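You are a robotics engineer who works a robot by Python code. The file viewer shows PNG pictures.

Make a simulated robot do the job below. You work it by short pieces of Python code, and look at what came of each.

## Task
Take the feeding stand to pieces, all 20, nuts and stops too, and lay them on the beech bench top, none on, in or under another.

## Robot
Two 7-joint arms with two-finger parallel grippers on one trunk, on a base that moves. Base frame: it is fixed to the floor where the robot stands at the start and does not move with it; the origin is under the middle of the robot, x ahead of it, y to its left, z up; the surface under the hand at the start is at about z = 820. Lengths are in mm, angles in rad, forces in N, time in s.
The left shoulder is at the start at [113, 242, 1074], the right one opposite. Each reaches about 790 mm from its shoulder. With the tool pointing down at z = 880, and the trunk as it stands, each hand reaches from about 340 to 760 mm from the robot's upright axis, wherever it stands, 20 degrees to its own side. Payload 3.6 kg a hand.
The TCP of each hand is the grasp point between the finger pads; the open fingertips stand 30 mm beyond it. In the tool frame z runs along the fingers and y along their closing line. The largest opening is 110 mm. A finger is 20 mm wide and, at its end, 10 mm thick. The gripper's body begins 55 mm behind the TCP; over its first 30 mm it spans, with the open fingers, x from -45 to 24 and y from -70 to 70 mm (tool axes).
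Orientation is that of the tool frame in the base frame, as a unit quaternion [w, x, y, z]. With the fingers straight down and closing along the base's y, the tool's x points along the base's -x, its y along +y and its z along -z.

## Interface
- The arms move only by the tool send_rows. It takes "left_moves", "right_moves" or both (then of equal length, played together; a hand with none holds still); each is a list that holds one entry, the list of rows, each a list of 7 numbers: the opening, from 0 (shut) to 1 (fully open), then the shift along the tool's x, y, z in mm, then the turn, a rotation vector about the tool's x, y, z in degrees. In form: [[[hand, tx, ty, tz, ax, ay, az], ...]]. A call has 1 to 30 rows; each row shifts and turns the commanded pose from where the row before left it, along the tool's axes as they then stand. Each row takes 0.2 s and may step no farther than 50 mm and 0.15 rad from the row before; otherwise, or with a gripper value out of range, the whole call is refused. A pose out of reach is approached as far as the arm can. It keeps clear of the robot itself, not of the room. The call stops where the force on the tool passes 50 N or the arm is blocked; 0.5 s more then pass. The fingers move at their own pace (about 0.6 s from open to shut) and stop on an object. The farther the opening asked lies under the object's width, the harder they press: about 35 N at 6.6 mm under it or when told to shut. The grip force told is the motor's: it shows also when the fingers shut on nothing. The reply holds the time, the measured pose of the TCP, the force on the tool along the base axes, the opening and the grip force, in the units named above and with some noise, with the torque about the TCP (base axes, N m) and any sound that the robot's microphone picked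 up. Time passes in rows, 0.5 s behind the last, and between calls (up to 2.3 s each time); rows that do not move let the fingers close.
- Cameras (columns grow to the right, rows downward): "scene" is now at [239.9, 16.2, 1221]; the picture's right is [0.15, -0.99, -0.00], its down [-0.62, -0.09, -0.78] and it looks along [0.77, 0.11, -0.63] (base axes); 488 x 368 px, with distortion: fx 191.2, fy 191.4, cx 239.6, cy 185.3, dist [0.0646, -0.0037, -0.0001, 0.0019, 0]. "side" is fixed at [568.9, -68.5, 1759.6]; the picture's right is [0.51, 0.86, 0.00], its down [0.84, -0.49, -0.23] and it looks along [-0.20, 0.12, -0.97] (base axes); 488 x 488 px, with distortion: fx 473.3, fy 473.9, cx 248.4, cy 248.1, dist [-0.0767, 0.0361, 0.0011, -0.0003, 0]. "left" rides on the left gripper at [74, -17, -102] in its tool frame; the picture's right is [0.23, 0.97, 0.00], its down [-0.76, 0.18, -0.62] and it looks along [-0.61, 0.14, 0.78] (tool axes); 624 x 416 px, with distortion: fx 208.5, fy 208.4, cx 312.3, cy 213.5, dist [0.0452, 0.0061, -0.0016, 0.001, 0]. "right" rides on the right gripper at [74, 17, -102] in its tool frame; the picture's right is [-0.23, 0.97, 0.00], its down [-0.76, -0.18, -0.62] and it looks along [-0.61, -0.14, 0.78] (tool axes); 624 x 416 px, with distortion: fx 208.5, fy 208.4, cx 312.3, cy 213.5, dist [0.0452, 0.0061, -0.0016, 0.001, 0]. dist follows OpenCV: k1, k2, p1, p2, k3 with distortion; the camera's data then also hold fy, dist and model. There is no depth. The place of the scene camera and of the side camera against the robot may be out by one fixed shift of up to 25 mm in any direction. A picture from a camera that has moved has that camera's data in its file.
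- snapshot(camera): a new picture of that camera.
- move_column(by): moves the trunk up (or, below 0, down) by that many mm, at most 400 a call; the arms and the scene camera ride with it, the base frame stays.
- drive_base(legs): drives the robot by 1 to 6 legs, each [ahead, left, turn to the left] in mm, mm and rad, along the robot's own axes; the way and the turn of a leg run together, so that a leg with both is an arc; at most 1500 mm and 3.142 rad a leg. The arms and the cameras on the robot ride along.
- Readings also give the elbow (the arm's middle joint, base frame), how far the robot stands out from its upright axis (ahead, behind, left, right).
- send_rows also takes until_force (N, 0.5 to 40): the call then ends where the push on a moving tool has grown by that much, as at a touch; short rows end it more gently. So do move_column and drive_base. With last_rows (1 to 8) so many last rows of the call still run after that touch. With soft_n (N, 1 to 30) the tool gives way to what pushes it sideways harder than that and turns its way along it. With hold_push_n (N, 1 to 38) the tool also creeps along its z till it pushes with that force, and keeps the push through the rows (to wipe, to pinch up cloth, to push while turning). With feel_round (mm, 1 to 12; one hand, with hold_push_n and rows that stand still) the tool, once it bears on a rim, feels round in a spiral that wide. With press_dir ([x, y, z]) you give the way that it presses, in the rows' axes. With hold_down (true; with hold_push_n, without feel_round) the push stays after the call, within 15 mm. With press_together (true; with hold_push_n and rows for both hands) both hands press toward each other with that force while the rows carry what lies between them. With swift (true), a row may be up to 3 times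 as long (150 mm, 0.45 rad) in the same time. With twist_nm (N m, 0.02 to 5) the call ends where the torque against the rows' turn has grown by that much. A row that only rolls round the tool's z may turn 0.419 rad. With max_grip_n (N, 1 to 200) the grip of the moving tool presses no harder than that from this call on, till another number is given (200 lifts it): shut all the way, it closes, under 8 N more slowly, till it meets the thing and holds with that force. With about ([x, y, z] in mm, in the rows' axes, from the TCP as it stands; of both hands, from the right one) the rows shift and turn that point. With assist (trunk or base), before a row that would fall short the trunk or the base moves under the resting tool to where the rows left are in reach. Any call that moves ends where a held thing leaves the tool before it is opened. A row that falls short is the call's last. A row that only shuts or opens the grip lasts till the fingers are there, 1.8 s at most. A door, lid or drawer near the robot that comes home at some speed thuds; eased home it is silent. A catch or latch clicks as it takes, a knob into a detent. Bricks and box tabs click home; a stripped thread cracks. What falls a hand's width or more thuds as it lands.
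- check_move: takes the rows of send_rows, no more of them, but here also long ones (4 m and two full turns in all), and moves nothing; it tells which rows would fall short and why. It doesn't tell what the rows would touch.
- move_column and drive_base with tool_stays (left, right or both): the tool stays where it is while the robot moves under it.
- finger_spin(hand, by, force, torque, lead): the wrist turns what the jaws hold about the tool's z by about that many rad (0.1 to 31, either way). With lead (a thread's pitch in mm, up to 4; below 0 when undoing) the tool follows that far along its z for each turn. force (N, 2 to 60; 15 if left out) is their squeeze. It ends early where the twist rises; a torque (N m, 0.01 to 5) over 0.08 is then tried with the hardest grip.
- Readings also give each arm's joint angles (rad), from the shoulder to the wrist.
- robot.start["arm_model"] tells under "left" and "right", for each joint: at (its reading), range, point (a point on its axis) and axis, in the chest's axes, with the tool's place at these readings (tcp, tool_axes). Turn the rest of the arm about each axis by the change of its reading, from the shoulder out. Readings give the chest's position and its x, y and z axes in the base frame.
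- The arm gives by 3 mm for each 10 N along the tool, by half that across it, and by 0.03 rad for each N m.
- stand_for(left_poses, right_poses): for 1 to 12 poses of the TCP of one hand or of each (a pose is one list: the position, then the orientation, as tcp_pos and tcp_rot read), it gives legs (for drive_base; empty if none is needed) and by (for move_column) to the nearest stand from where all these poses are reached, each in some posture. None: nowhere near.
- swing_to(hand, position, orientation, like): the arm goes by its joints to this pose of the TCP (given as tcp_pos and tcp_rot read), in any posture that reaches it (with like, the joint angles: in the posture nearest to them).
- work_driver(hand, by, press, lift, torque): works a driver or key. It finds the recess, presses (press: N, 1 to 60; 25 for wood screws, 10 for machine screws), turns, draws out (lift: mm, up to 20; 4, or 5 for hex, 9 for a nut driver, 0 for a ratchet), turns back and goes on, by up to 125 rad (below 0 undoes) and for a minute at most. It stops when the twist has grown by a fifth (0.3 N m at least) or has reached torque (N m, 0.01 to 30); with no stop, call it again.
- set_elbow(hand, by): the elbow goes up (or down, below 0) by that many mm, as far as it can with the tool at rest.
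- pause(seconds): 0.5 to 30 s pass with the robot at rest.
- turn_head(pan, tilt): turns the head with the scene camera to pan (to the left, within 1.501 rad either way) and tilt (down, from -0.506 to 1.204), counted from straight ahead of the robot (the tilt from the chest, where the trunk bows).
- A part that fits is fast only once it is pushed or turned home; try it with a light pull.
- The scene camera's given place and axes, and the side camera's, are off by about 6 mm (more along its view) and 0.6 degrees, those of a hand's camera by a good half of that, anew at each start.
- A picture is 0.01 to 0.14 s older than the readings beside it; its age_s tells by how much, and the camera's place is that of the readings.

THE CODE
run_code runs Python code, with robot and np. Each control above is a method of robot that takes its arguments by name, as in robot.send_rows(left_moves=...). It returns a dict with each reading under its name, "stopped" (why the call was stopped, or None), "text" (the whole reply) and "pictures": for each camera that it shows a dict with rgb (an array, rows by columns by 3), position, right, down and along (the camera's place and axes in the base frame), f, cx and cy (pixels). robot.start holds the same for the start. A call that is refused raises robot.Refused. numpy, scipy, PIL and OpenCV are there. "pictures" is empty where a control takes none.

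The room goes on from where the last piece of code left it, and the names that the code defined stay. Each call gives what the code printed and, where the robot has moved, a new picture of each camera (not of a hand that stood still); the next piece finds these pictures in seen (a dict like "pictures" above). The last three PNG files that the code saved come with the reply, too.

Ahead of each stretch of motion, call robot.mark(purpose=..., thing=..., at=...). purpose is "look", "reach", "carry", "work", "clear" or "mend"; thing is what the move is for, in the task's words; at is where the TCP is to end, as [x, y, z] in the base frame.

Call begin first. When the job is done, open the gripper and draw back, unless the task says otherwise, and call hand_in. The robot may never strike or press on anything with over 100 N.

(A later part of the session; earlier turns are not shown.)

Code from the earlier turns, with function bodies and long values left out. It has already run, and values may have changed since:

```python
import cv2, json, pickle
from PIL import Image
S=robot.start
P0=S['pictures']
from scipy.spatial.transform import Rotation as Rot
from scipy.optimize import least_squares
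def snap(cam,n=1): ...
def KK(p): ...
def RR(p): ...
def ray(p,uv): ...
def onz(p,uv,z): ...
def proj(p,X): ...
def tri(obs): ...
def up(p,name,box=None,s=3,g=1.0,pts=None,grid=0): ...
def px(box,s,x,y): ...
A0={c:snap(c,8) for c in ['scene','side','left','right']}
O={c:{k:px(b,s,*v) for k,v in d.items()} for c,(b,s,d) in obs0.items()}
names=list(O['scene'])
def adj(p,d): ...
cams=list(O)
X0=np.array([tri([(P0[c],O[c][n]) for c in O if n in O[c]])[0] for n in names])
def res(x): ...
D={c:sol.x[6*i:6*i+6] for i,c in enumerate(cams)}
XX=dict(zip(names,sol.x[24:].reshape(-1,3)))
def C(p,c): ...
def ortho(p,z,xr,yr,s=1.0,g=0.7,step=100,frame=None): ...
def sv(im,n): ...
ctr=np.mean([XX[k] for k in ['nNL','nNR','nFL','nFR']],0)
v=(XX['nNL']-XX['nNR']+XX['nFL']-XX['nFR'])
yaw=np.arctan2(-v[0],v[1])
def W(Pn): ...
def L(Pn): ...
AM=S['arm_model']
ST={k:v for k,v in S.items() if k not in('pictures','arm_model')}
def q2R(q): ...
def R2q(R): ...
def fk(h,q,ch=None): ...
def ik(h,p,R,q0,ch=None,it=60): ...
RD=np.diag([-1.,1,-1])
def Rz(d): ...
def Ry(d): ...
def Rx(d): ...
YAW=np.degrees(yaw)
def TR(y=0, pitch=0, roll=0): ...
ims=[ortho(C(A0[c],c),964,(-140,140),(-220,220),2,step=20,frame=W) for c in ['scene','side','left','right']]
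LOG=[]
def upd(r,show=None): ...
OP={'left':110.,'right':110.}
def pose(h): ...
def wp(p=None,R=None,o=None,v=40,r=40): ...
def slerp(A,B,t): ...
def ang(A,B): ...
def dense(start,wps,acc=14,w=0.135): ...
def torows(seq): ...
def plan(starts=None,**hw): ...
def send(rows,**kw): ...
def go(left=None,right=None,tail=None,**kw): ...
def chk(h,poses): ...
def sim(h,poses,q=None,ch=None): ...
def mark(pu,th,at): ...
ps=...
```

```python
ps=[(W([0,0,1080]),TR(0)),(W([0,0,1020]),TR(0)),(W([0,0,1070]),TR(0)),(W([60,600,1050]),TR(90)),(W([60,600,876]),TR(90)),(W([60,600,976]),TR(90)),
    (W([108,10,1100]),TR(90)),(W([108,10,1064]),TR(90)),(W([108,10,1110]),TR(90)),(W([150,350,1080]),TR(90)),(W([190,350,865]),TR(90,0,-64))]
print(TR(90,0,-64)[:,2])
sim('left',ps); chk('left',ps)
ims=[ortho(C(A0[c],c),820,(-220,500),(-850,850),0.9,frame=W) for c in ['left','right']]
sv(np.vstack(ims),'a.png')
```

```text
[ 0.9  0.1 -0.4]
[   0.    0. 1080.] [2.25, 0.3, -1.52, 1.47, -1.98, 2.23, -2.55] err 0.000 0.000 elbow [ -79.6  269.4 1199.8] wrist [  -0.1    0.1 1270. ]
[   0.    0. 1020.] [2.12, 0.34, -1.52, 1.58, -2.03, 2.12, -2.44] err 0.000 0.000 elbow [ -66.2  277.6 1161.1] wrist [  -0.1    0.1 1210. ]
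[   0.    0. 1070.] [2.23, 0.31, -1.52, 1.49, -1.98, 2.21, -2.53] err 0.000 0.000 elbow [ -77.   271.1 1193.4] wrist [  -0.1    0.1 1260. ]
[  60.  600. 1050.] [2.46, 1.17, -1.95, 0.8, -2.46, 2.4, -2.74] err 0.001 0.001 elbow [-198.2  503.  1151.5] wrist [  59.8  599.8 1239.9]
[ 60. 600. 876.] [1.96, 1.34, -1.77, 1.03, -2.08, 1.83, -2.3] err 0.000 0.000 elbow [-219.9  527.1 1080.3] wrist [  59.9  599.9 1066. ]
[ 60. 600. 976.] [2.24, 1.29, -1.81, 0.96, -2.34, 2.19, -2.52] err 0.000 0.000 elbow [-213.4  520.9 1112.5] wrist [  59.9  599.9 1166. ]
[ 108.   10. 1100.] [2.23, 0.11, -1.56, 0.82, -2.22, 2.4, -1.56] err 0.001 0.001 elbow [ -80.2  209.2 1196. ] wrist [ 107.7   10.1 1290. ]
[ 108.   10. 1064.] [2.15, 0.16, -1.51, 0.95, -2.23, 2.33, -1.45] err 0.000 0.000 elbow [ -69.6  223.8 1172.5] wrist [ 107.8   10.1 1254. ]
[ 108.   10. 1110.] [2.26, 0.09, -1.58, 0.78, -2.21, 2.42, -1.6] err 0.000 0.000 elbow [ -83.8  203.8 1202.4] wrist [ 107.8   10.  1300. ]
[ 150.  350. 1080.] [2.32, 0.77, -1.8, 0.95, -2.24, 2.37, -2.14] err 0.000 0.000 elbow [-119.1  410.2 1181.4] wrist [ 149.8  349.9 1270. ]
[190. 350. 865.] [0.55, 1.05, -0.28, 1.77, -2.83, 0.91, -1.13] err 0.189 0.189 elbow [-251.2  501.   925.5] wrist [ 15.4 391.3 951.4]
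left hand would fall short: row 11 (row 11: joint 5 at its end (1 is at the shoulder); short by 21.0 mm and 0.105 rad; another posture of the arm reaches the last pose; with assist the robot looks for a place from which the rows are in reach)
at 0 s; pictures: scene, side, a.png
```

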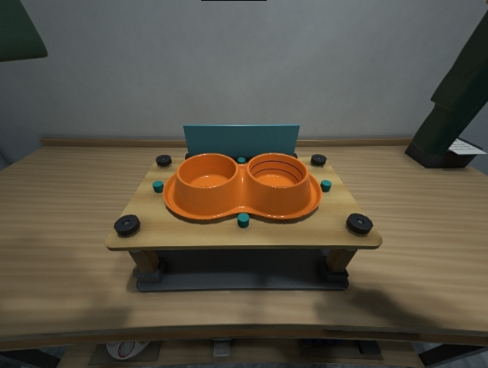

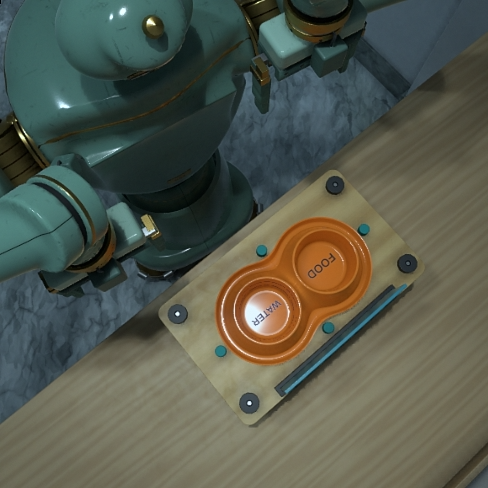

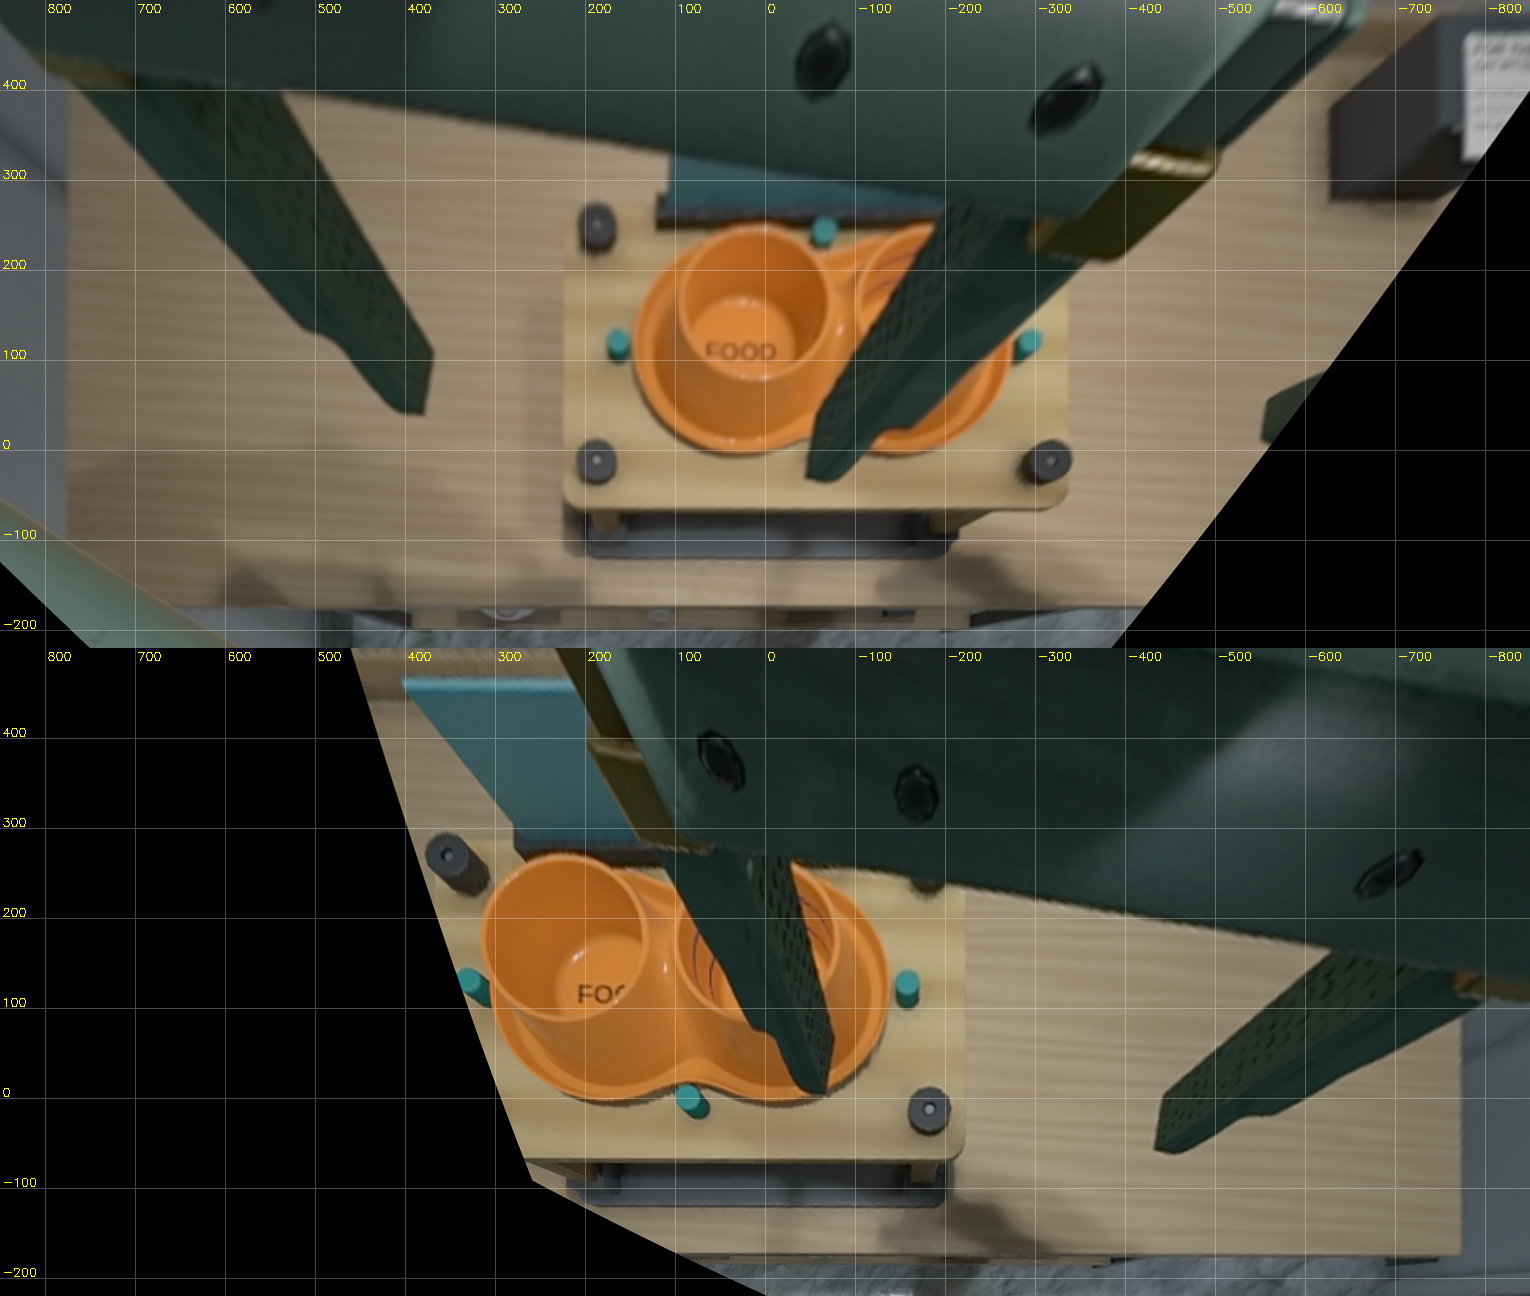

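```python
for x,y,hd in [(250,350,0),(300,350,0),(250,350,-20),(250,330,-35),(200,350,20),(250,400,20),(250,250,-20)]:
    ps2=ps[:9]+[(W([150,y,1080]),TR(90+hd*.5,0,-10)),(W([x,y,865]),TR(90+hd,0,-64))]
    print(x,y,hd,end=' '); chk('left',ps2)
    sim('left',ps2[-2:],q=[2.26, 0.09, -1.58, 0.78, -2.21, 2.42, -1.6])
```

```text
250 350 0 left hand would fall short: row 11 (row 11: joint 5 at its end (1 is at the shoulder); short by 13.0 mm and 0.052 rad; another posture of the arm reaches the last pose; with assist the robot looks for a place from which the rows are in reach)
[ 150.  350. 1080.] [2.27, 0.91, -1.64, 1.19, -2.28, 2.21, -1.91] err 0.000 0.000 elbow [-136.4  443.7 1162.9] wrist [ 116.9  350.  1267.1]
[250. 350. 865.] [1.14, 1.04, -0.95, 1.5, -2.83, 0.75, -0.88] err 0.055 0.055 elbow [-178.9  479.8  972.1] wrist [ 84.3 360.4 955.1]
300 350 0 every row is in reach
[ 150.  350. 1080.] [2.27, 0.91, -1.64, 1.19, -2.28, 2.21, -1.91] err 0.000 0.000 elbow [-136.4  443.7 1162.9] wrist [ 116.9  350.  1267.1]
[300. 350. 865.] [1.36, 0.92, -1.21, 1.25, -2.83, 0.64, -0.76] err 0.002 0.002 elbow [-139.9  449.   987.5] wrist [129.4 350.4 948.4]
250 350 -20 every row is in reach
[ 150.  350. 1080.] [2.27, 0.91, -1.64, 1.18, -2.24, 2.19, -2.09] err 0.000 0.000 elbow [-137.5  445.  1162.9] wrist [ 117.4  355.7 1267.1]
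[250. 350. 865.] [1.31, 1.12, -1.23, 1.39, -2.03, 0.33, -1.46] err 0.001 0.001 elbow [-181.9  493.3 1002.5] wrist [ 89.4 408.2 948.2]
250 330 -35 every row is in reach
[ 150.  330. 1080.] [2.26, 0.89, -1.63, 1.19, -2.21, 2.18, -2.17] err 0.000 0.000 elbow [-133.   439.3 1163.6] wrist [ 118.4  339.9 1267.1]
[250. 330. 865.] [1.21, 1.04, -1.0, 1.23, -1.32, 0.56, -2.49] err 0.001 0.000 elbow [-172.9  478.8  981.5] wrist [110.1 427.9 948.2]
200 350 20 left hand would fall short: row 11 (row 11: joint 3, 5 at its end (1 is at the shoulder); short by 32.0 mm and 0.14 rad; another posture of the arm reaches the last pose; with assist the robot looks for a place from which the rows are in reach)
[ 150.  350. 1080.] [2.27, 0.9, -1.64, 1.2, -2.32, 2.23, -1.75] err 0.000 0.000 elbow [-134.7  441.6 1163.3] wrist [ 117.4  344.2 1267.1]
[200. 350. 865.] [2.27, 0.84, -2.54, 1.69, -2.83, 1.08, 0.09] err 0.165 0.165 elbow [-123.3  435.1 1144.8] wrist [ 64.8 290.1 979.4]
250 400 20 left hand would fall short: row 11 (row 11: joint 3, 5 at its end (1 is at the shoulder); short by 20.0 mm and 0.087 rad; another posture of the arm reaches the last pose; with assist the robot looks for a place from which the rows are in reach)
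[ 150.  400. 1080.] [2.3, 0.95, -1.68, 1.11, -2.32, 2.22, -1.88] err 0.000 0.000 elbow [-145.7  454.5 1162.4] wrist [ 117.4  394.2 1267.1]
[250. 400. 865.] [2.18, 0.84, -2.54, 1.44, -2.83, 0.85, 0.14] err 0.093 0.093 elbow [-118.4  434.5 1126.9] wrist [103.5 341.5 966. ]
250 250 -20 every row is in reach
[ 150.  250. 1080.] [2.22, 0.76, -1.57, 1.25, -2.24, 2.19, -1.85] err 0.000 0.000 elbow [-109.5  404.5 1166.1] wrist [ 117.4  255.7 1267.1]
[250. 250. 865.] [1.26, 0.96, -1.13, 1.52, -2.64, 0.56, -1.03] err 0.001 0.001 elbow [-155.5  460.3  975.7] wrist [ 89.5 308.5 948.2]
at 0 s; pictures: scene, side
```

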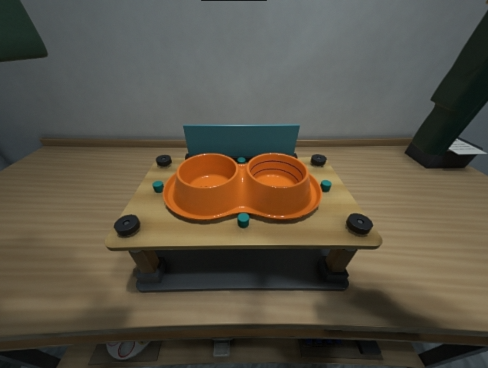

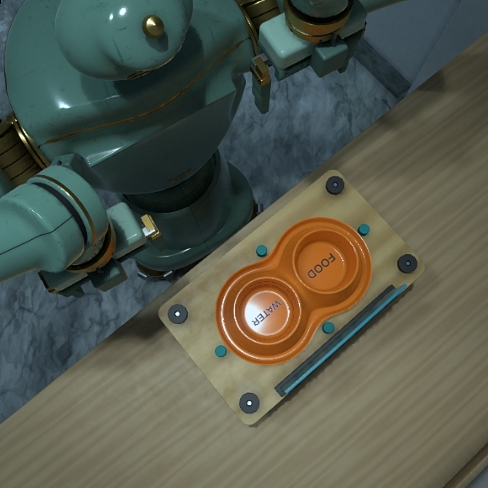

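```python
g=W([0,0,1018]); mark('reach','feeding bowl',g)
r=go(left=[wp(W([0,0,1095]),TR(0),66,r=45),wp(g,v=22)])
print(r['text']); print(list(r['pictures']))
```

```text
left t 3.6 L [   1.     1.6 1018.4] ypr [-0.2  0.2 -0.2] F [0.6, -0.9, 0.5] T [-0.03, 0.03, -0.03] open 67.2 grip 0.0 q [2.12, 0.34, -1.52, 1.59, -2.02, 2.11, -2.44]
  stopped: None ["left joints allow a turn about the tool's z of: [0.524, -5.934]"]
time_s: 3.6
left_tcp_pos: [515.6, 55.3, 1018.4]
left_tcp_rot: [0.002, -0.078, 0.997, -0.002]
left_contact_force: [0.6, -0.9, 0.5]
left_wrist_torque: [-0.03, 0.03, -0.03]
left_opening: 67.2
left_grip_force: 0.0
left_joint angles: [2.117, 0.34, -1.518, 1.587, -2.025, 2.11, -2.435]
left_elbow: [404.1, 315.5, 1161.0]
right_tcp_pos: [381.6, -155.2, 1167.5]
right_tcp_rot: [-0.001, -0.001, 1.0, 0.0]
right_contact_force: [-0.1, -0.3, 0.0]
right_wrist_torque: [0.0, 0.0, 0.06]
right_opening: 110.0
right_grip_force: 0.1
right_joint angles: [2.557, 0.67, -1.459, 1.887, -1.74, 2.41, -2.686]
right_elbow: [304.4, -413.3, 1252.3]
left joints allow a turn about the tool's z of: [0.524, -5.934]
trunk travel left (down, up): [-192.0, 571.0]
robot x, y, heading: [-1.2, -1.3, 0.001]
stands out: [572.0, 270.0, 380.0, 477.0]
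chest position: [93.4, 0.6, 1080.0]
chest axes: [[0.9656, 0.0, -0.2599], [0.0, 1.0, 0.0], [0.2599, 0.0, 0.9656]]
head pan, tilt: [0.148, 0.681]
[]
at 4 s; pictures: scene, left, side
```

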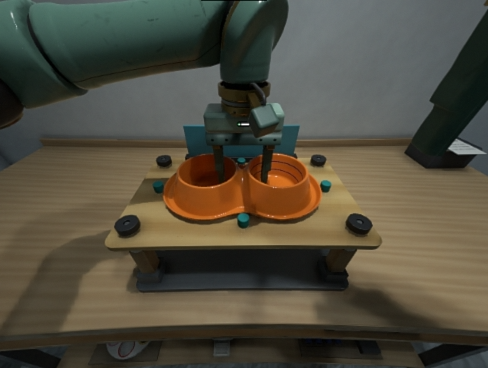

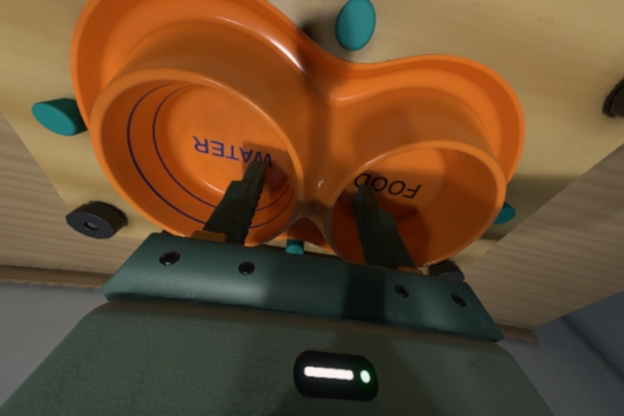

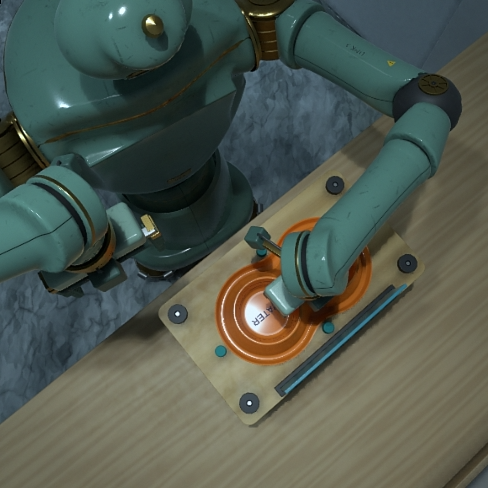

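```python
PIC={}
def keep(n): PIC[n]=({k:dict(v) for k,v in seen.items()},dict(ST))
keep('bowl0')
def grip(h,o,n=1,**kw): return send({h:[[o/110,0,0,0,0,0,0]]*n},**kw)
def rel(h,d): return pose(h)[0]+Rz(YAW)@np.array(d,float)
grip('left',0)
mark('carry','feeding bowl',W([40,615,874]))
go(left=[wp(rel('left',[0,0,40]),v=15)])
```

```text
left t 4.5 L [   1.3    1.3 1018.9] ypr [ 0.2 -0.  -0.2] F [-0.3, -0.3, 0.2] T [-0.02, 0.0, -0.03] open 38.2 grip 35.0 q [2.12, 0.34, -1.52, 1.58, -2.02, 2.11, -2.43]
  stopped: None ["left joints allow a turn about the tool's z of: [0.524, -5.934]"]
left t 5.6 L [   1.6   -0.1 1058.4] ypr [ 0.4 -0.  -0.2] F [0.2, 0.1, -1.2] T [-0.03, 0.01, -0.01] open 38.2 grip 34.9 q [2.21, 0.32, -1.52, 1.51, -1.98, 2.17, -2.5]
  stopped: None ["left joints allow a turn about the tool's z of: [0.524, -5.934]"]
at 6 s; pictures: scene, left, side
```

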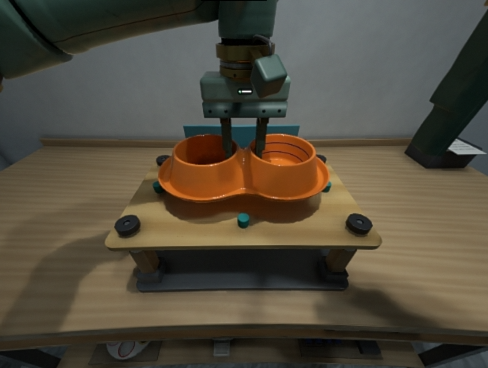

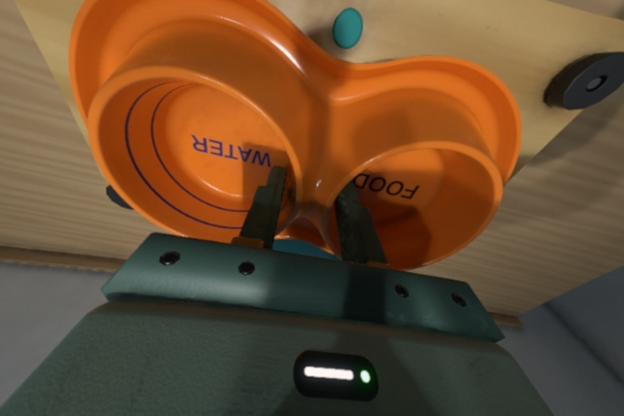

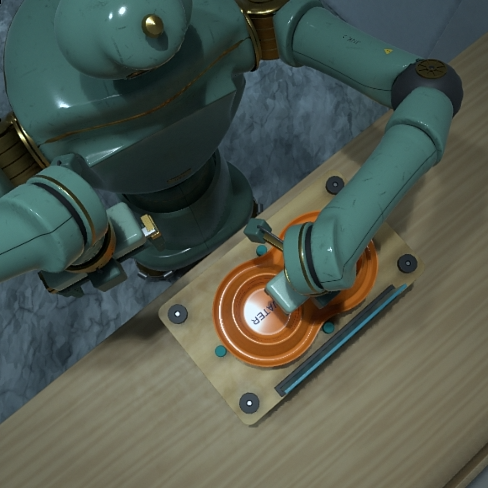

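```python
keep('bowl1')
_upd=upd
def upd(r,show=None):
    r=dict(r); r['text']='\n'.join(l for l in r['text'].split('\n') if 'joints allow' not in l); return _upd(r,show)
r=go(left=[wp(W([0,230,1060]),TR(5),v=40,r=60),wp(W([30,520,1040]),TR(65),v=40,r=80),wp(W([40,615,950]),TR(90),v=35,r=30),wp(W([40,615,887]),v=25)])
if not r['stopped']:
    r=go(left=[wp(W([40,615,865]),v=3)],until_force=3)
```

```text
left t 10.3 L [ 41.1 615.8 890.8] ypr [89.4  0.   0.2] F [0.0, 0.9, -1.1] T [0.0, 0.02, -0.01] open 38.2 grip 35.0 q [2.06, 1.39, -1.84, 1.05, -2.12, 1.88, -2.37]
left t 12.8 L [ 41.5 615.2 870.1] ypr [89.5 -0.  -0.2] F [-0.1, -0.3, -1.1] T [-0.01, -0.03, 0.01] open 38.1 grip 35.3 q [2.0, 1.4, -1.84, 1.06, -2.06, 1.8, -2.32]
  stopped: stopped in row 10 (left hand): the force on the tool changed by as much as was asked; the commanded pose now lies on the row's line, as far along as the tool got ["stopped in row 10 (left hand): the force on the tool changed by as much as was asked; the commanded pose now lies on the row's line, as far along as the tool got"]
at 13 s; pictures: scene, left, side
```

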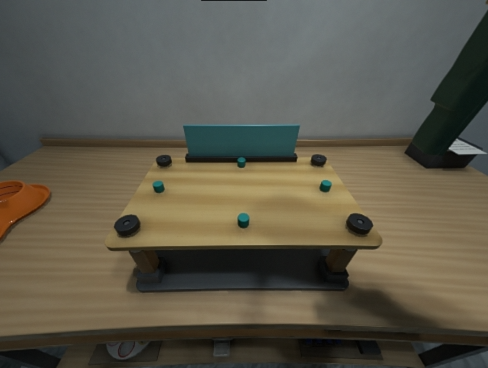

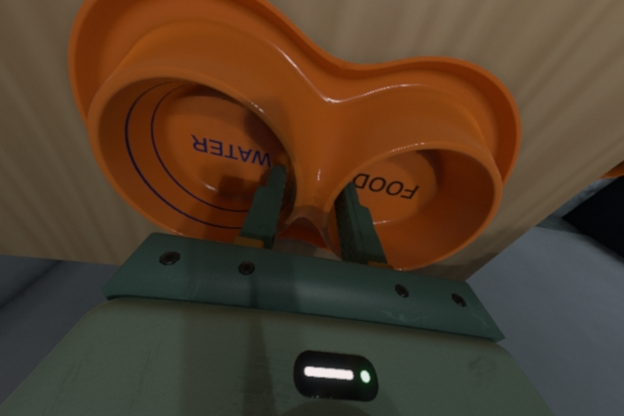

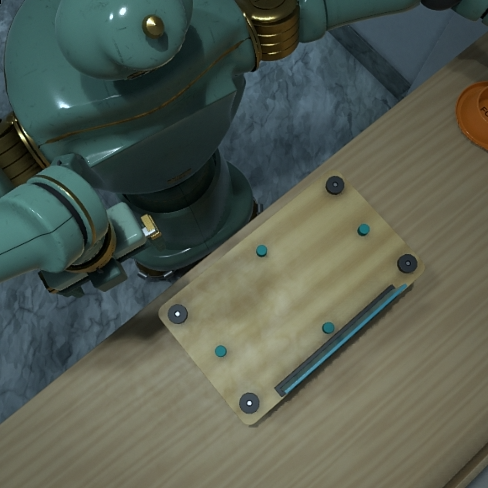

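```python
keep('bowl2')
A1={c:snap(c,4) for c in ['scene','side','right']}
th=np.linspace(0,2*np.pi,48,endpoint=False); DIRS=np.stack([np.cos(th[::3]),np.sin(th[::3])],1)
def cyl(c,r,z0,z1):
    ring=np.stack([c[0]+r*np.cos(th),c[1]+r*np.sin(th)],1)
    return np.vstack([np.c_[ring,np.full(48,z0)],np.c_[ring,np.full(48,z1)]])
def seg(p,uv,kind,pad=8,s=6):
    im=np.asarray(p.get('rgbf',p['rgb']),np.float32)
    x0,y0=np.maximum(np.floor(uv.min(0)-pad).astype(int),0); x1,y1=np.ceil(uv.max(0)+pad).astype(int)
    cr=cv2.resize(im[y0:y1,x0:x1],None,fx=s,fy=s,interpolation=cv2.INTER_CUBIC)
    f=cr[...,0]
    hull=cv2.convexHull(((uv-[x0,y0]+.5)*s-.5).astype(np.int32)); m=np.zeros(f.shape,np.uint8); cv2.fillConvexPoly(m,hull,1)
    t=(np.median(f[m>0])+np.median(f[m==0]))/2
    n,lab=cv2.connectedComponents((f<t).astype(np.uint8)); ids=lab[(m>0)&(lab>0)]; k=np.bincount(ids).argmax()
    cs=max(cv2.findContours((lab==k).astype(np.uint8),cv2.RETR_EXTERNAL,cv2.CHAIN_APPROX_NONE)[0],key=len)
    vis=np.clip(cr,0,255).astype(np.uint8).copy(); cv2.drawContours(vis,[cs],-1,(255,0,0),1); cv2.drawContours(vis,[hull],-1,(0,255,0),1)
    return (cs[:,0]+.5)/s-.5+[x0,y0],cv2.resize(vis,(190,190))
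def tile(v,n=8):
    v=list(v)+[np.zeros_like(v[0])]*(-len(v)%n); return np.vstack([np.hstack(v[i:i+n]) for i in range(0,len(v),n)])
views=[(A1['scene'],'scene',['nNL','nNR','nFL','nFR','sL','sR','sN']),(A1['side'],'side',names[:8]),(A1['right'],'right',['nNR','nFL','sN','sR']),(A0['left'],'left',['nNR','nNL','nFL','sR','sL']),
 (PIC['bowl0'][0]['left'],'left',['nFR','sR']),(PIC['bowl1'][0]['left'],'left',['sN'])]
OB=[];vv=[]
for p,c,ns in views:
    for n in ns:
        m=cyl(XX[n],15,968,980) if n[0]=='n' else cyl(XX[n],8.5,964,980)
        cs,vis=seg(p,proj(C(p,c),m),n[0]); OB.append((p,c,n,(cs@DIRS.T).max(0))); cv2.putText(vis,c+n,(2,12),0,.45,(255,255,0)); vv.append(vis)
sv(tile(vv),'a.png')
up(A1['scene'],'b.png',(140,110,340,240),7,0.6)
```

```text
at 13 s; pictures: a.png, b.png
```

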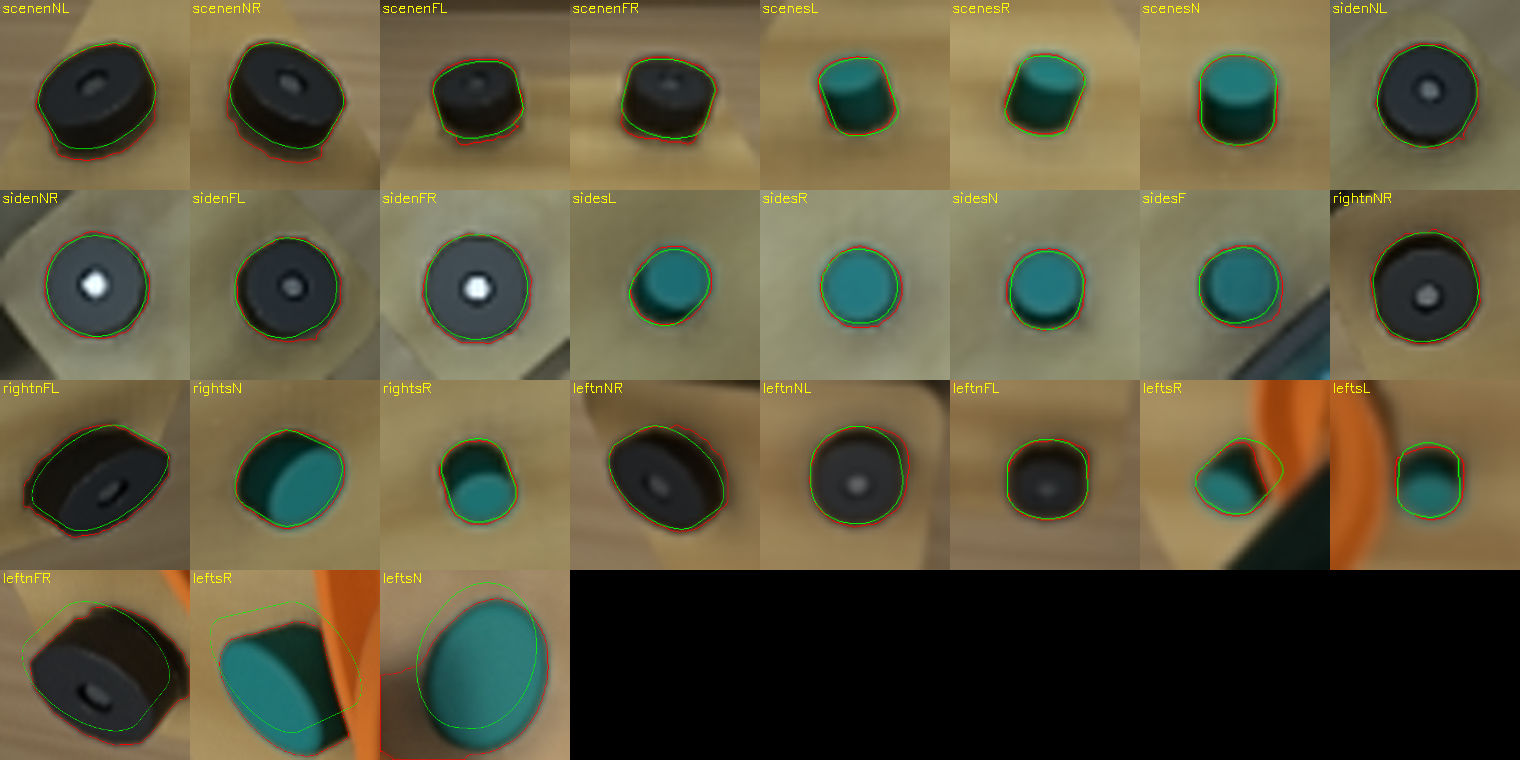

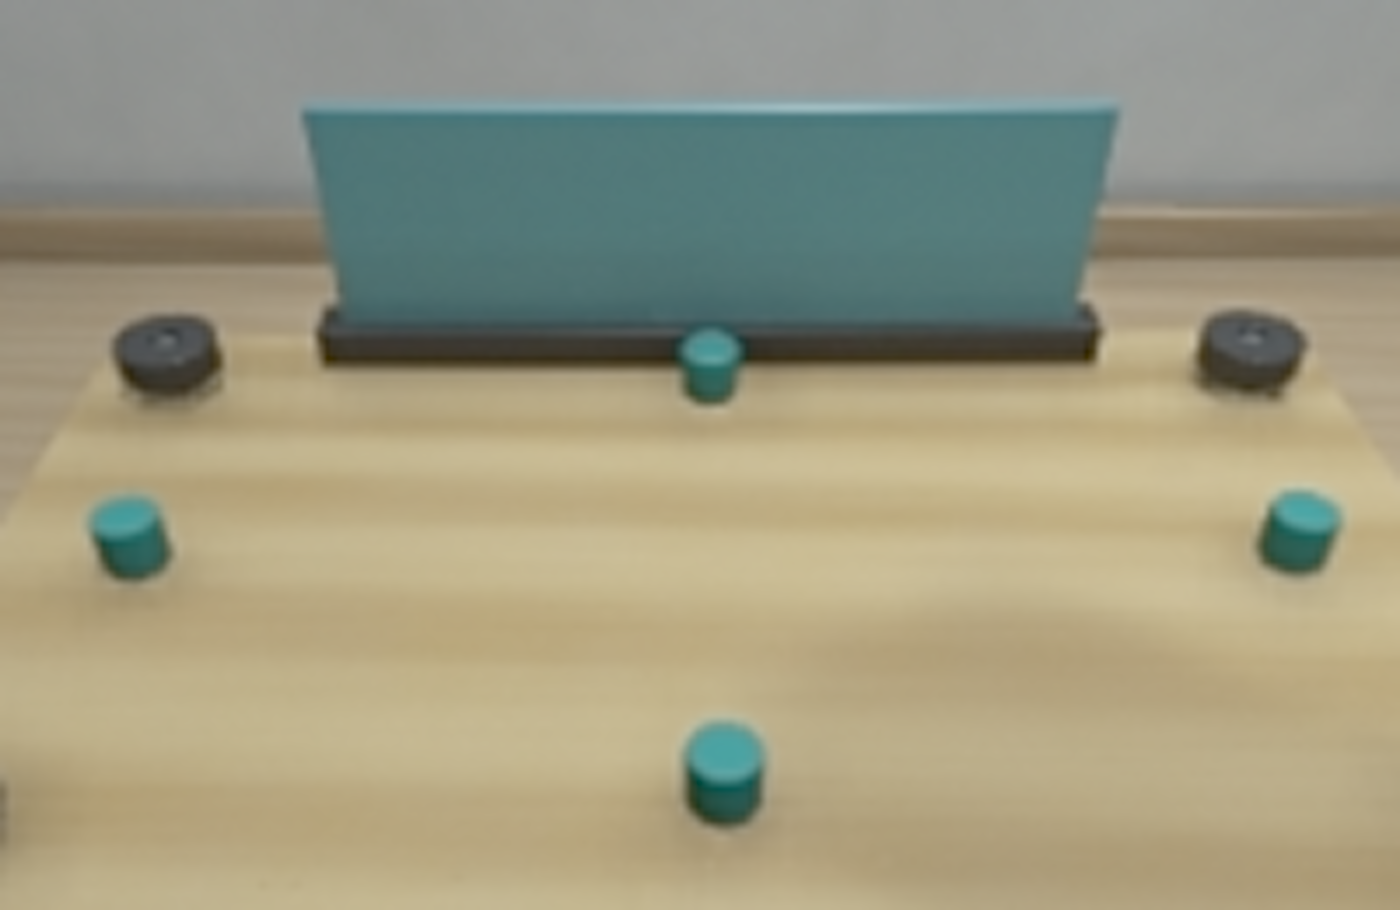

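```python
for n,(ps_,st) in PIC.items():
    p=ps_['left']; R=q2R(st['left_tcp_rot']); print(n,R.T@(p['position']-st['left_tcp_pos']),(R.T@p['along']).round(4).tolist(),ps_['scene']['position'],p['age_s'])
for c in ['left','right']:
  for p in [P0[c],A0[c]]:
    R=q2R(S[c+'_tcp_rot']); print(c,R.T@(p['position']-S[c+'_tcp_pos']),(R.T@p['along']).round(4).tolist())
up(PIC['bowl0'][0]['left'],'a.png',(0,0,624,300),3,0.6)
up(PIC['bowl1'][0]['left'],'b.png',(0,0,624,300),3,0.6)
```

```text
bowl0 [  73.8  -18.8 -102.6] [-0.6061, 0.144, 0.7823] [ 239.5   16.1 1222. ] 0.048
bowl1 [  73.5  -18.7 -103.7] [-0.6075, 0.1427, 0.7813] [ 239.4   16.1 1222. ] 0.051
bowl2 [  74.4  -17.2 -104. ] [-0.6071, 0.1398, 0.7823] [ 239.8   16.4 1221.1] 0.03
left [  73.9  -17.5 -103.8] [-0.6064, 0.1415, 0.7826]
left [  73.9  -17.5 -103.8] [-0.6064, 0.1415, 0.7826]
right [  73.2   17.4 -103.3] [-0.6063, -0.1422, 0.7825]
right [  73.2   17.4 -103.3] [-0.6063, -0.1422, 0.7825]
at 13 s; pictures: a.png, b.png
```

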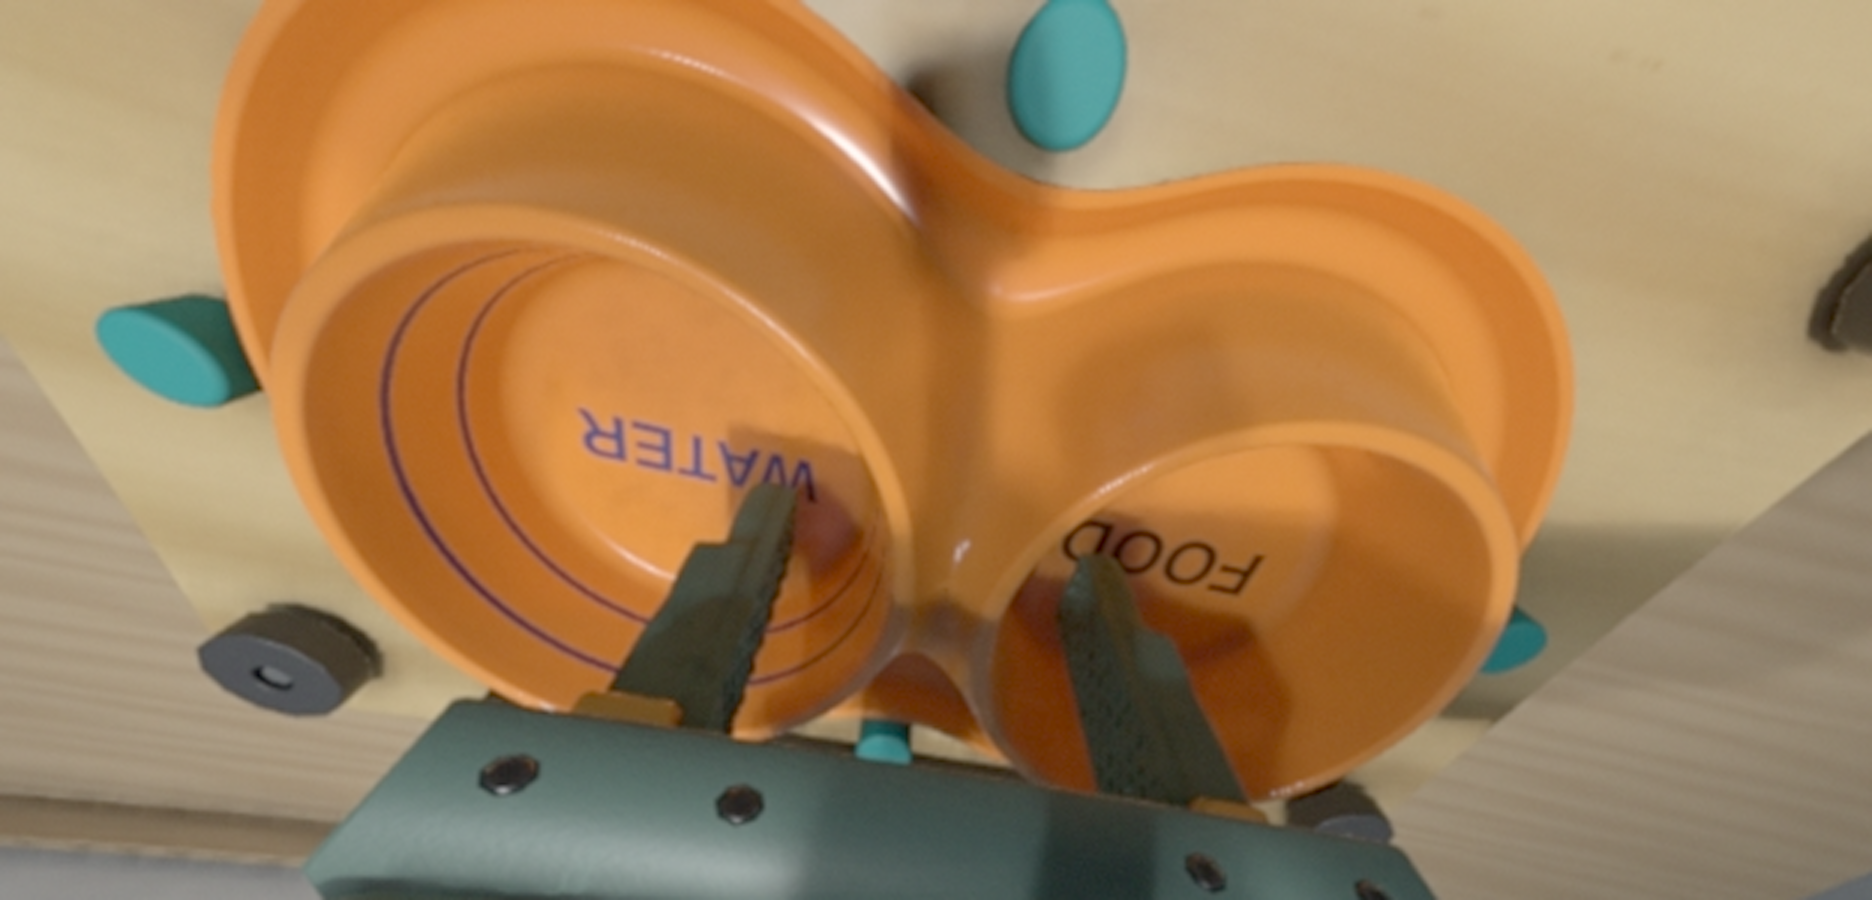

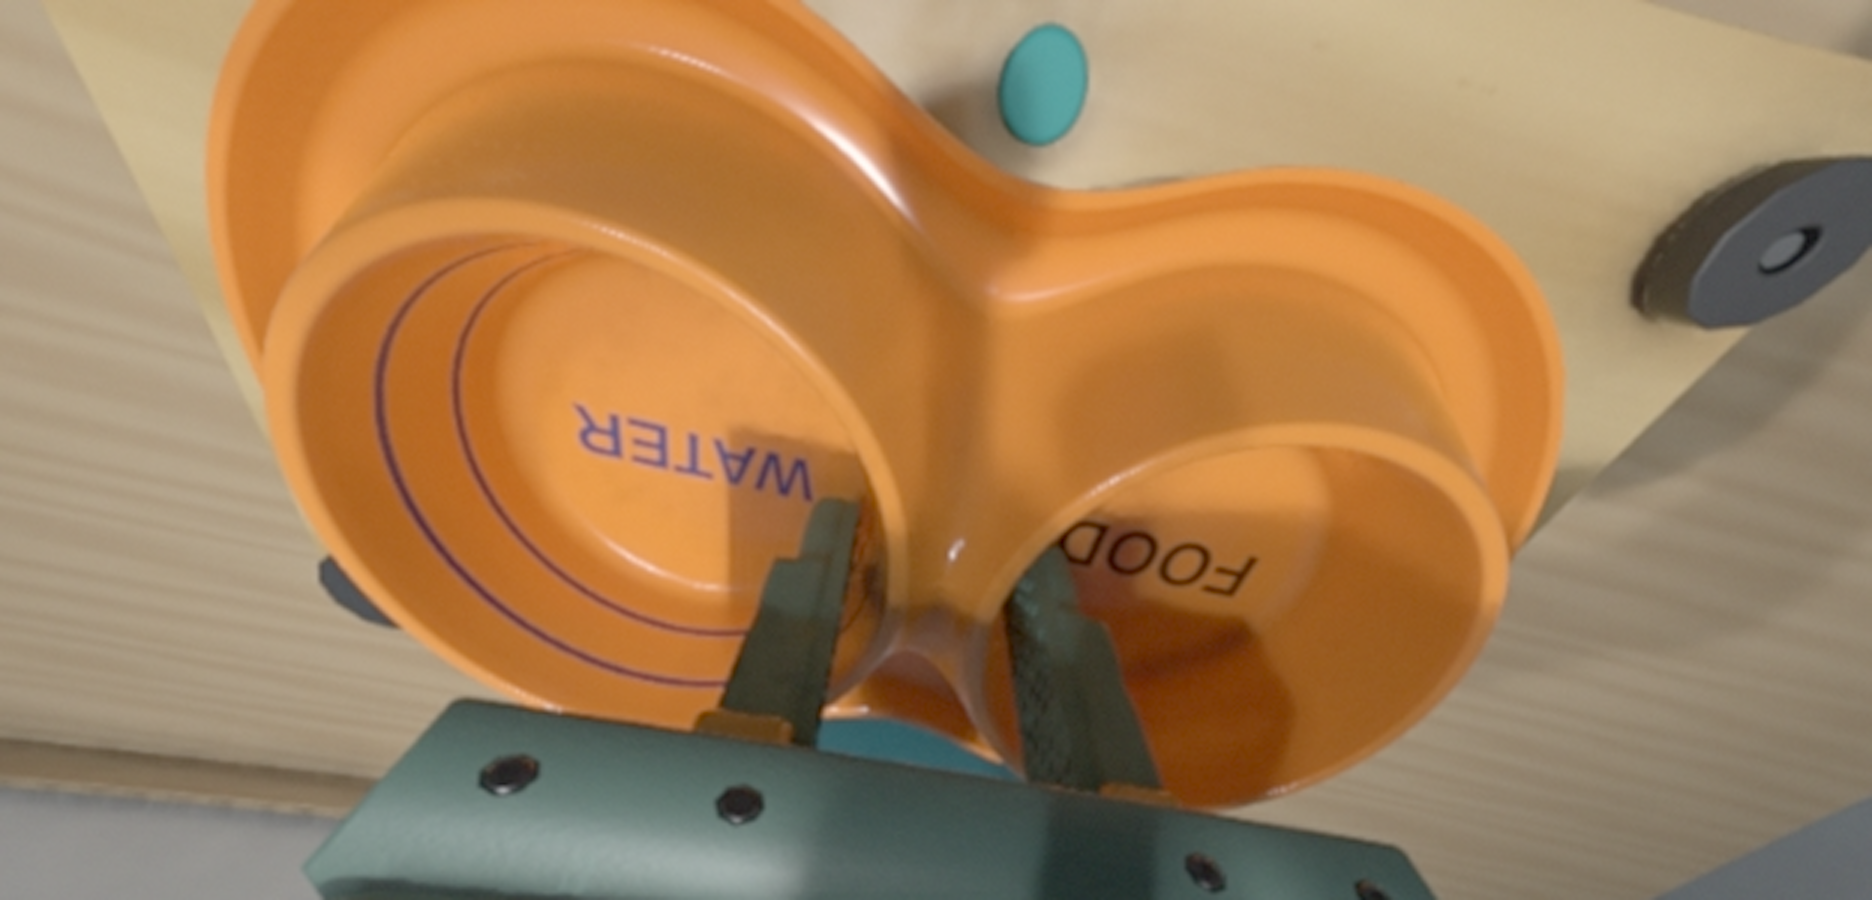

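```python
V=[(P0[c],c,O[c]) for c in cams]
V.append((PIC['bowl0'][0]['left'],'left',{k:px((0,0),3,*v) for k,v in dict(sN=(1067,74),sR=(162,357),nFR=(273,677),sF=(884,749)).items()}))
V.append((PIC['bowl1'][0]['left'],'left',{k:px((0,0),3,*v) for k,v in dict(sN=(1044,86),nNL=(1790,250)).items()}))
def bundle():
    global D,XX,ctr,yaw,YAW
    nv=len(V)
    def res(x):
        r=[]; X=x[24:54].reshape(-1,3); E=x[54:].reshape(-1,6)
        for j,(p,c,o) in enumerate(V):
            i=cams.index(c); q=adj(p,x[6*i:6*i+6]+E[j])
            for n,uv in o.items(): r+=list((proj(q,X[names.index(n)])[0]-uv)/0.35)
            r+=list(E[j,:3]/0.5)+list(E[j,3:]/0.0015)
        for i,c in enumerate(cams):
            d=x[6*i:6*i+6]; sp,sr=((12,0.007) if c in('scene','side') else (2.2,0.004))
            r+=list(d[:3]/sp)+list(d[3:]/sr)
        r+=list((X[:4,2]-X[:4,2].mean())/0.3)+list((X[4:8,2]-X[4:8,2].mean())/0.3)
        return np.array(r)
    sol=least_squares(res,np.r_[np.zeros(24),X0.ravel(),np.zeros(6*nv)],x_scale='jac'); print(sol.cost,len(sol.fun)-len(sol.x))
    D={c:sol.x[6*i:6*i+6] for i,c in enumerate(cams)}
    for c in cams: print(c,RR(P0[c]).T@D[c][:3],np.degrees(D[c][3:]).round(2).tolist())
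    XX=dict(zip(names,sol.x[24:54].reshape(-1,3)))
    sd=np.sqrt(np.diag(np.linalg.inv(sol.jac.T@sol.jac)))[24:54].reshape(-1,3)
    for n,s_ in zip(names,sd): print(n,L(XX[n]),s_)
bundle()
def toolpts(p,h,pts):
    # tool pose from the camera's own place
    s=-1 if h=='left' else 1
    Rc=RR(dict(right=[-.2262*s,.974,0],down=[-.7625,-.1775*s,-.622],along=[-.6066,-.142*s,.7822]))
    R=RR(p).T@Rc; t=np.array(p['position'])-R@np.array([73.9,17.5*s,-103.5])
    return np.array(pts,float)@R.T+t
p=PIC['bowl0'][0]['left']
tp=[(x,y*(33.6+k),30) for x in(-10,10) for y in(-1,1) for k in (0,10)]
up(p,'a.png',(190,130,430,280),6,0.5,pts=proj(C(p,'left'),toolpts(p,'left',tp)))
```

```text
21.037586065289897 54
scene [ -3.7   1.8 -15. ] [0.02, -0.01, 0.24]
side [  3.1   1.2 -11.1] [0.12, -0.11, -0.13]
right [-0.2  0.7  2.8] [0.03, -0.1, -0.13]
left [-0.8  0.2 -1.9] [0.41, -0.32, 0.35]
nNL [-90.6 173.9 983. ] [1.7 1.7 1.9]
nNR [ -90.2 -170.9  982.8] [1.7 1.7 1.9]
nFL [ 88.9 174.2 982.8] [1.9 1.8 1.9]
nFR [  90.6 -170.3  982.7] [1.9 1.8 1.9]
sL [ -0.3 157.6 982.7] [1.8 1.7 1.9]
sR [   0.3 -154.8  982.8] [1.8 1.7 1.9]
sN [-82.8   1.4 982.8] [1.6 1.6 1.9]
sF [ 82.7   1.8 982.8] [1.8 1.6 1.9]
gL [ 107.   121.9 1051.5] [1.9 1.7 1.9]
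gR [ 107.5 -118.1 1051.4] [1.9 1.7 2. ]
at 13 s; pictures: a.png
```

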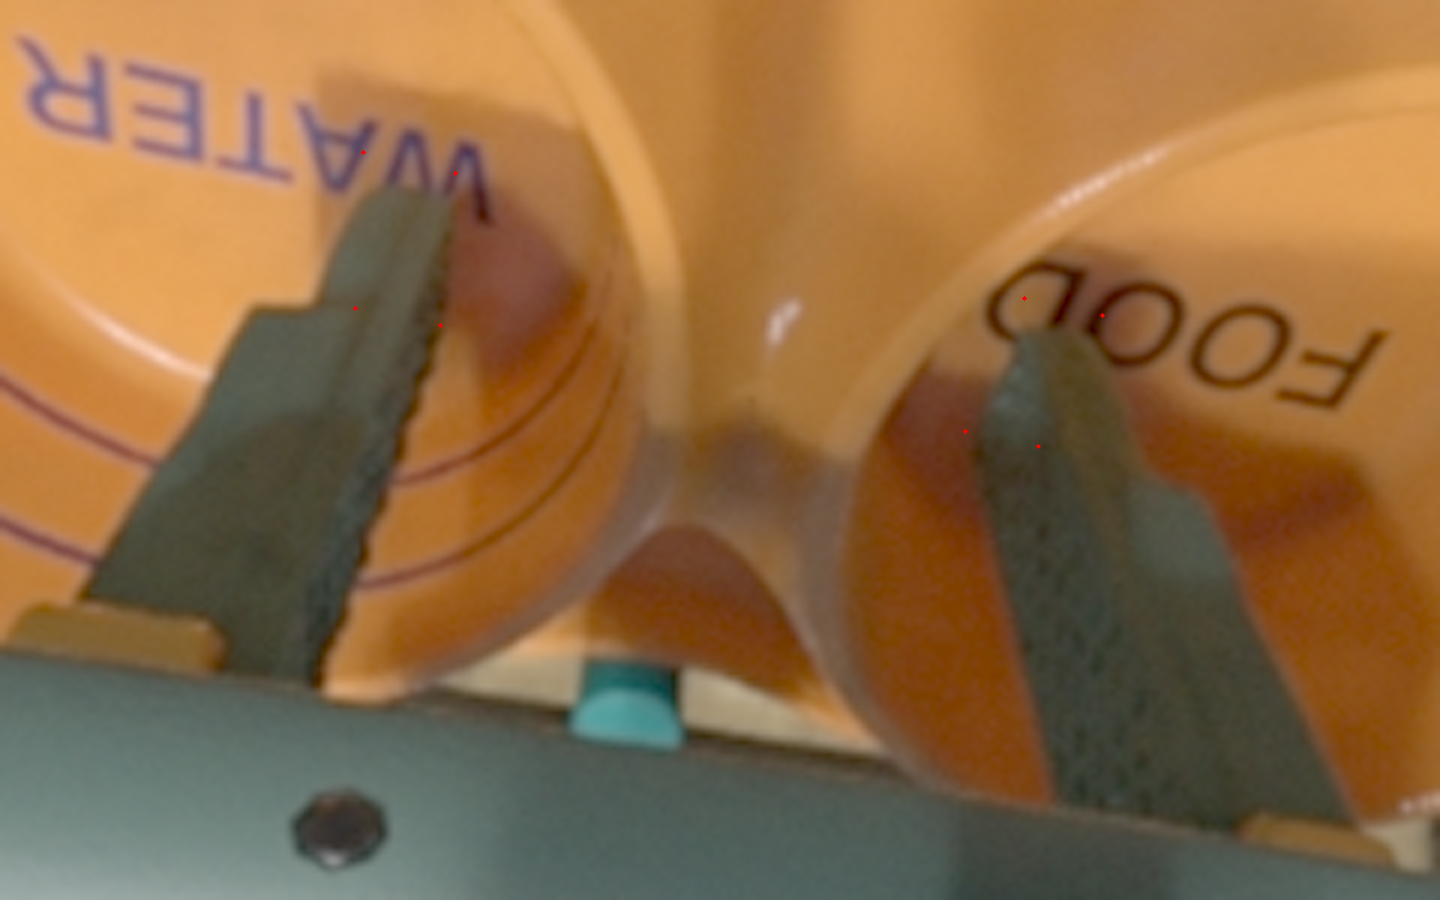

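```python
mark('clear','feeding bowl',W([41,615,930]))
grip('left',60)
g=W([107.3,2,1068]); mark('reach','splash guard',g)
r=go(left=[wp(W([41,615,960]),TR(90),v=30,r=45),wp(W([70,330,1110]),v=45,r=100),wp(W([107.3,2,1120]),o=36,v=45,r=25),wp(g,v=15)])
```

```text
left t 13.4 L [ 41.6 615.4 869.7] ypr [89.5 -0.  -0.2] F [0.2, 0.2, 0.3] T [-0.03, 0.01, 0.02] open 60.2 grip 0.1 q [2.0, 1.4, -1.84, 1.06, -2.06, 1.8, -2.33]
left t 18.2 L [ 109.1    3.  1064.9] ypr [90.3  0.6  0. ] F [0.3, 0.1, -1.2] T [-0.01, -0.03, -0.01] open 37.4 grip 0.1 q [2.16, 0.12, -1.52, 0.89, -2.24, 2.34, -1.47]
at 18 s; pictures: scene, left, side
```

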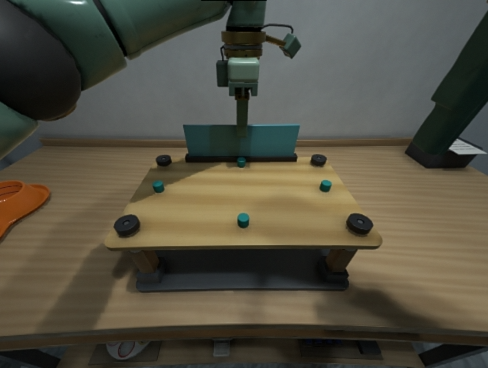

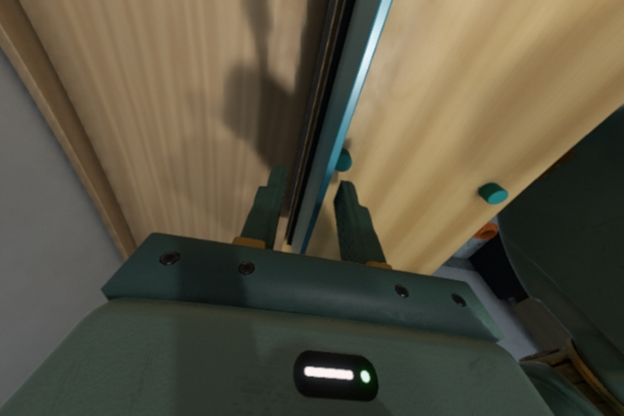

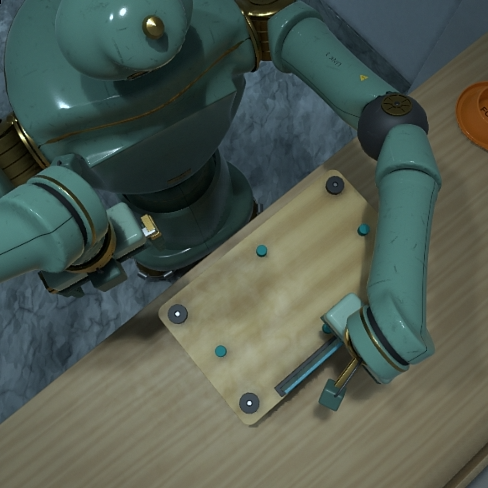

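```python
keep('guard0'); p=snap('left',4)
tp=[(x,y*(18.7),30) for x in(-10,10) for y in(-1,1)]
gp=[W([107.3+d,y,1051.5]) for d in(-2.5,2.5) for y in range(-70,60,10)]+[XX['sN'],XX['sF']]
up(p,'a.png',(220,0,540,280),5,0.6,pts=np.vstack([proj(C(p,'left'),toolpts(p,'left',tp)),proj(C(p,'left'),gp)]))
print(L(toolpts(p,'left',[(0,0,0)])))
q=snap('scene',4); up(q,'b.png',(180,60,310,180),10,0.6,pts=proj(C(q,'scene'),toolpts(p,'left',tp)))
```

```text
[[ 108.9    1.4 1065. ]]
at 18 s; pictures: a.png, b.png
```

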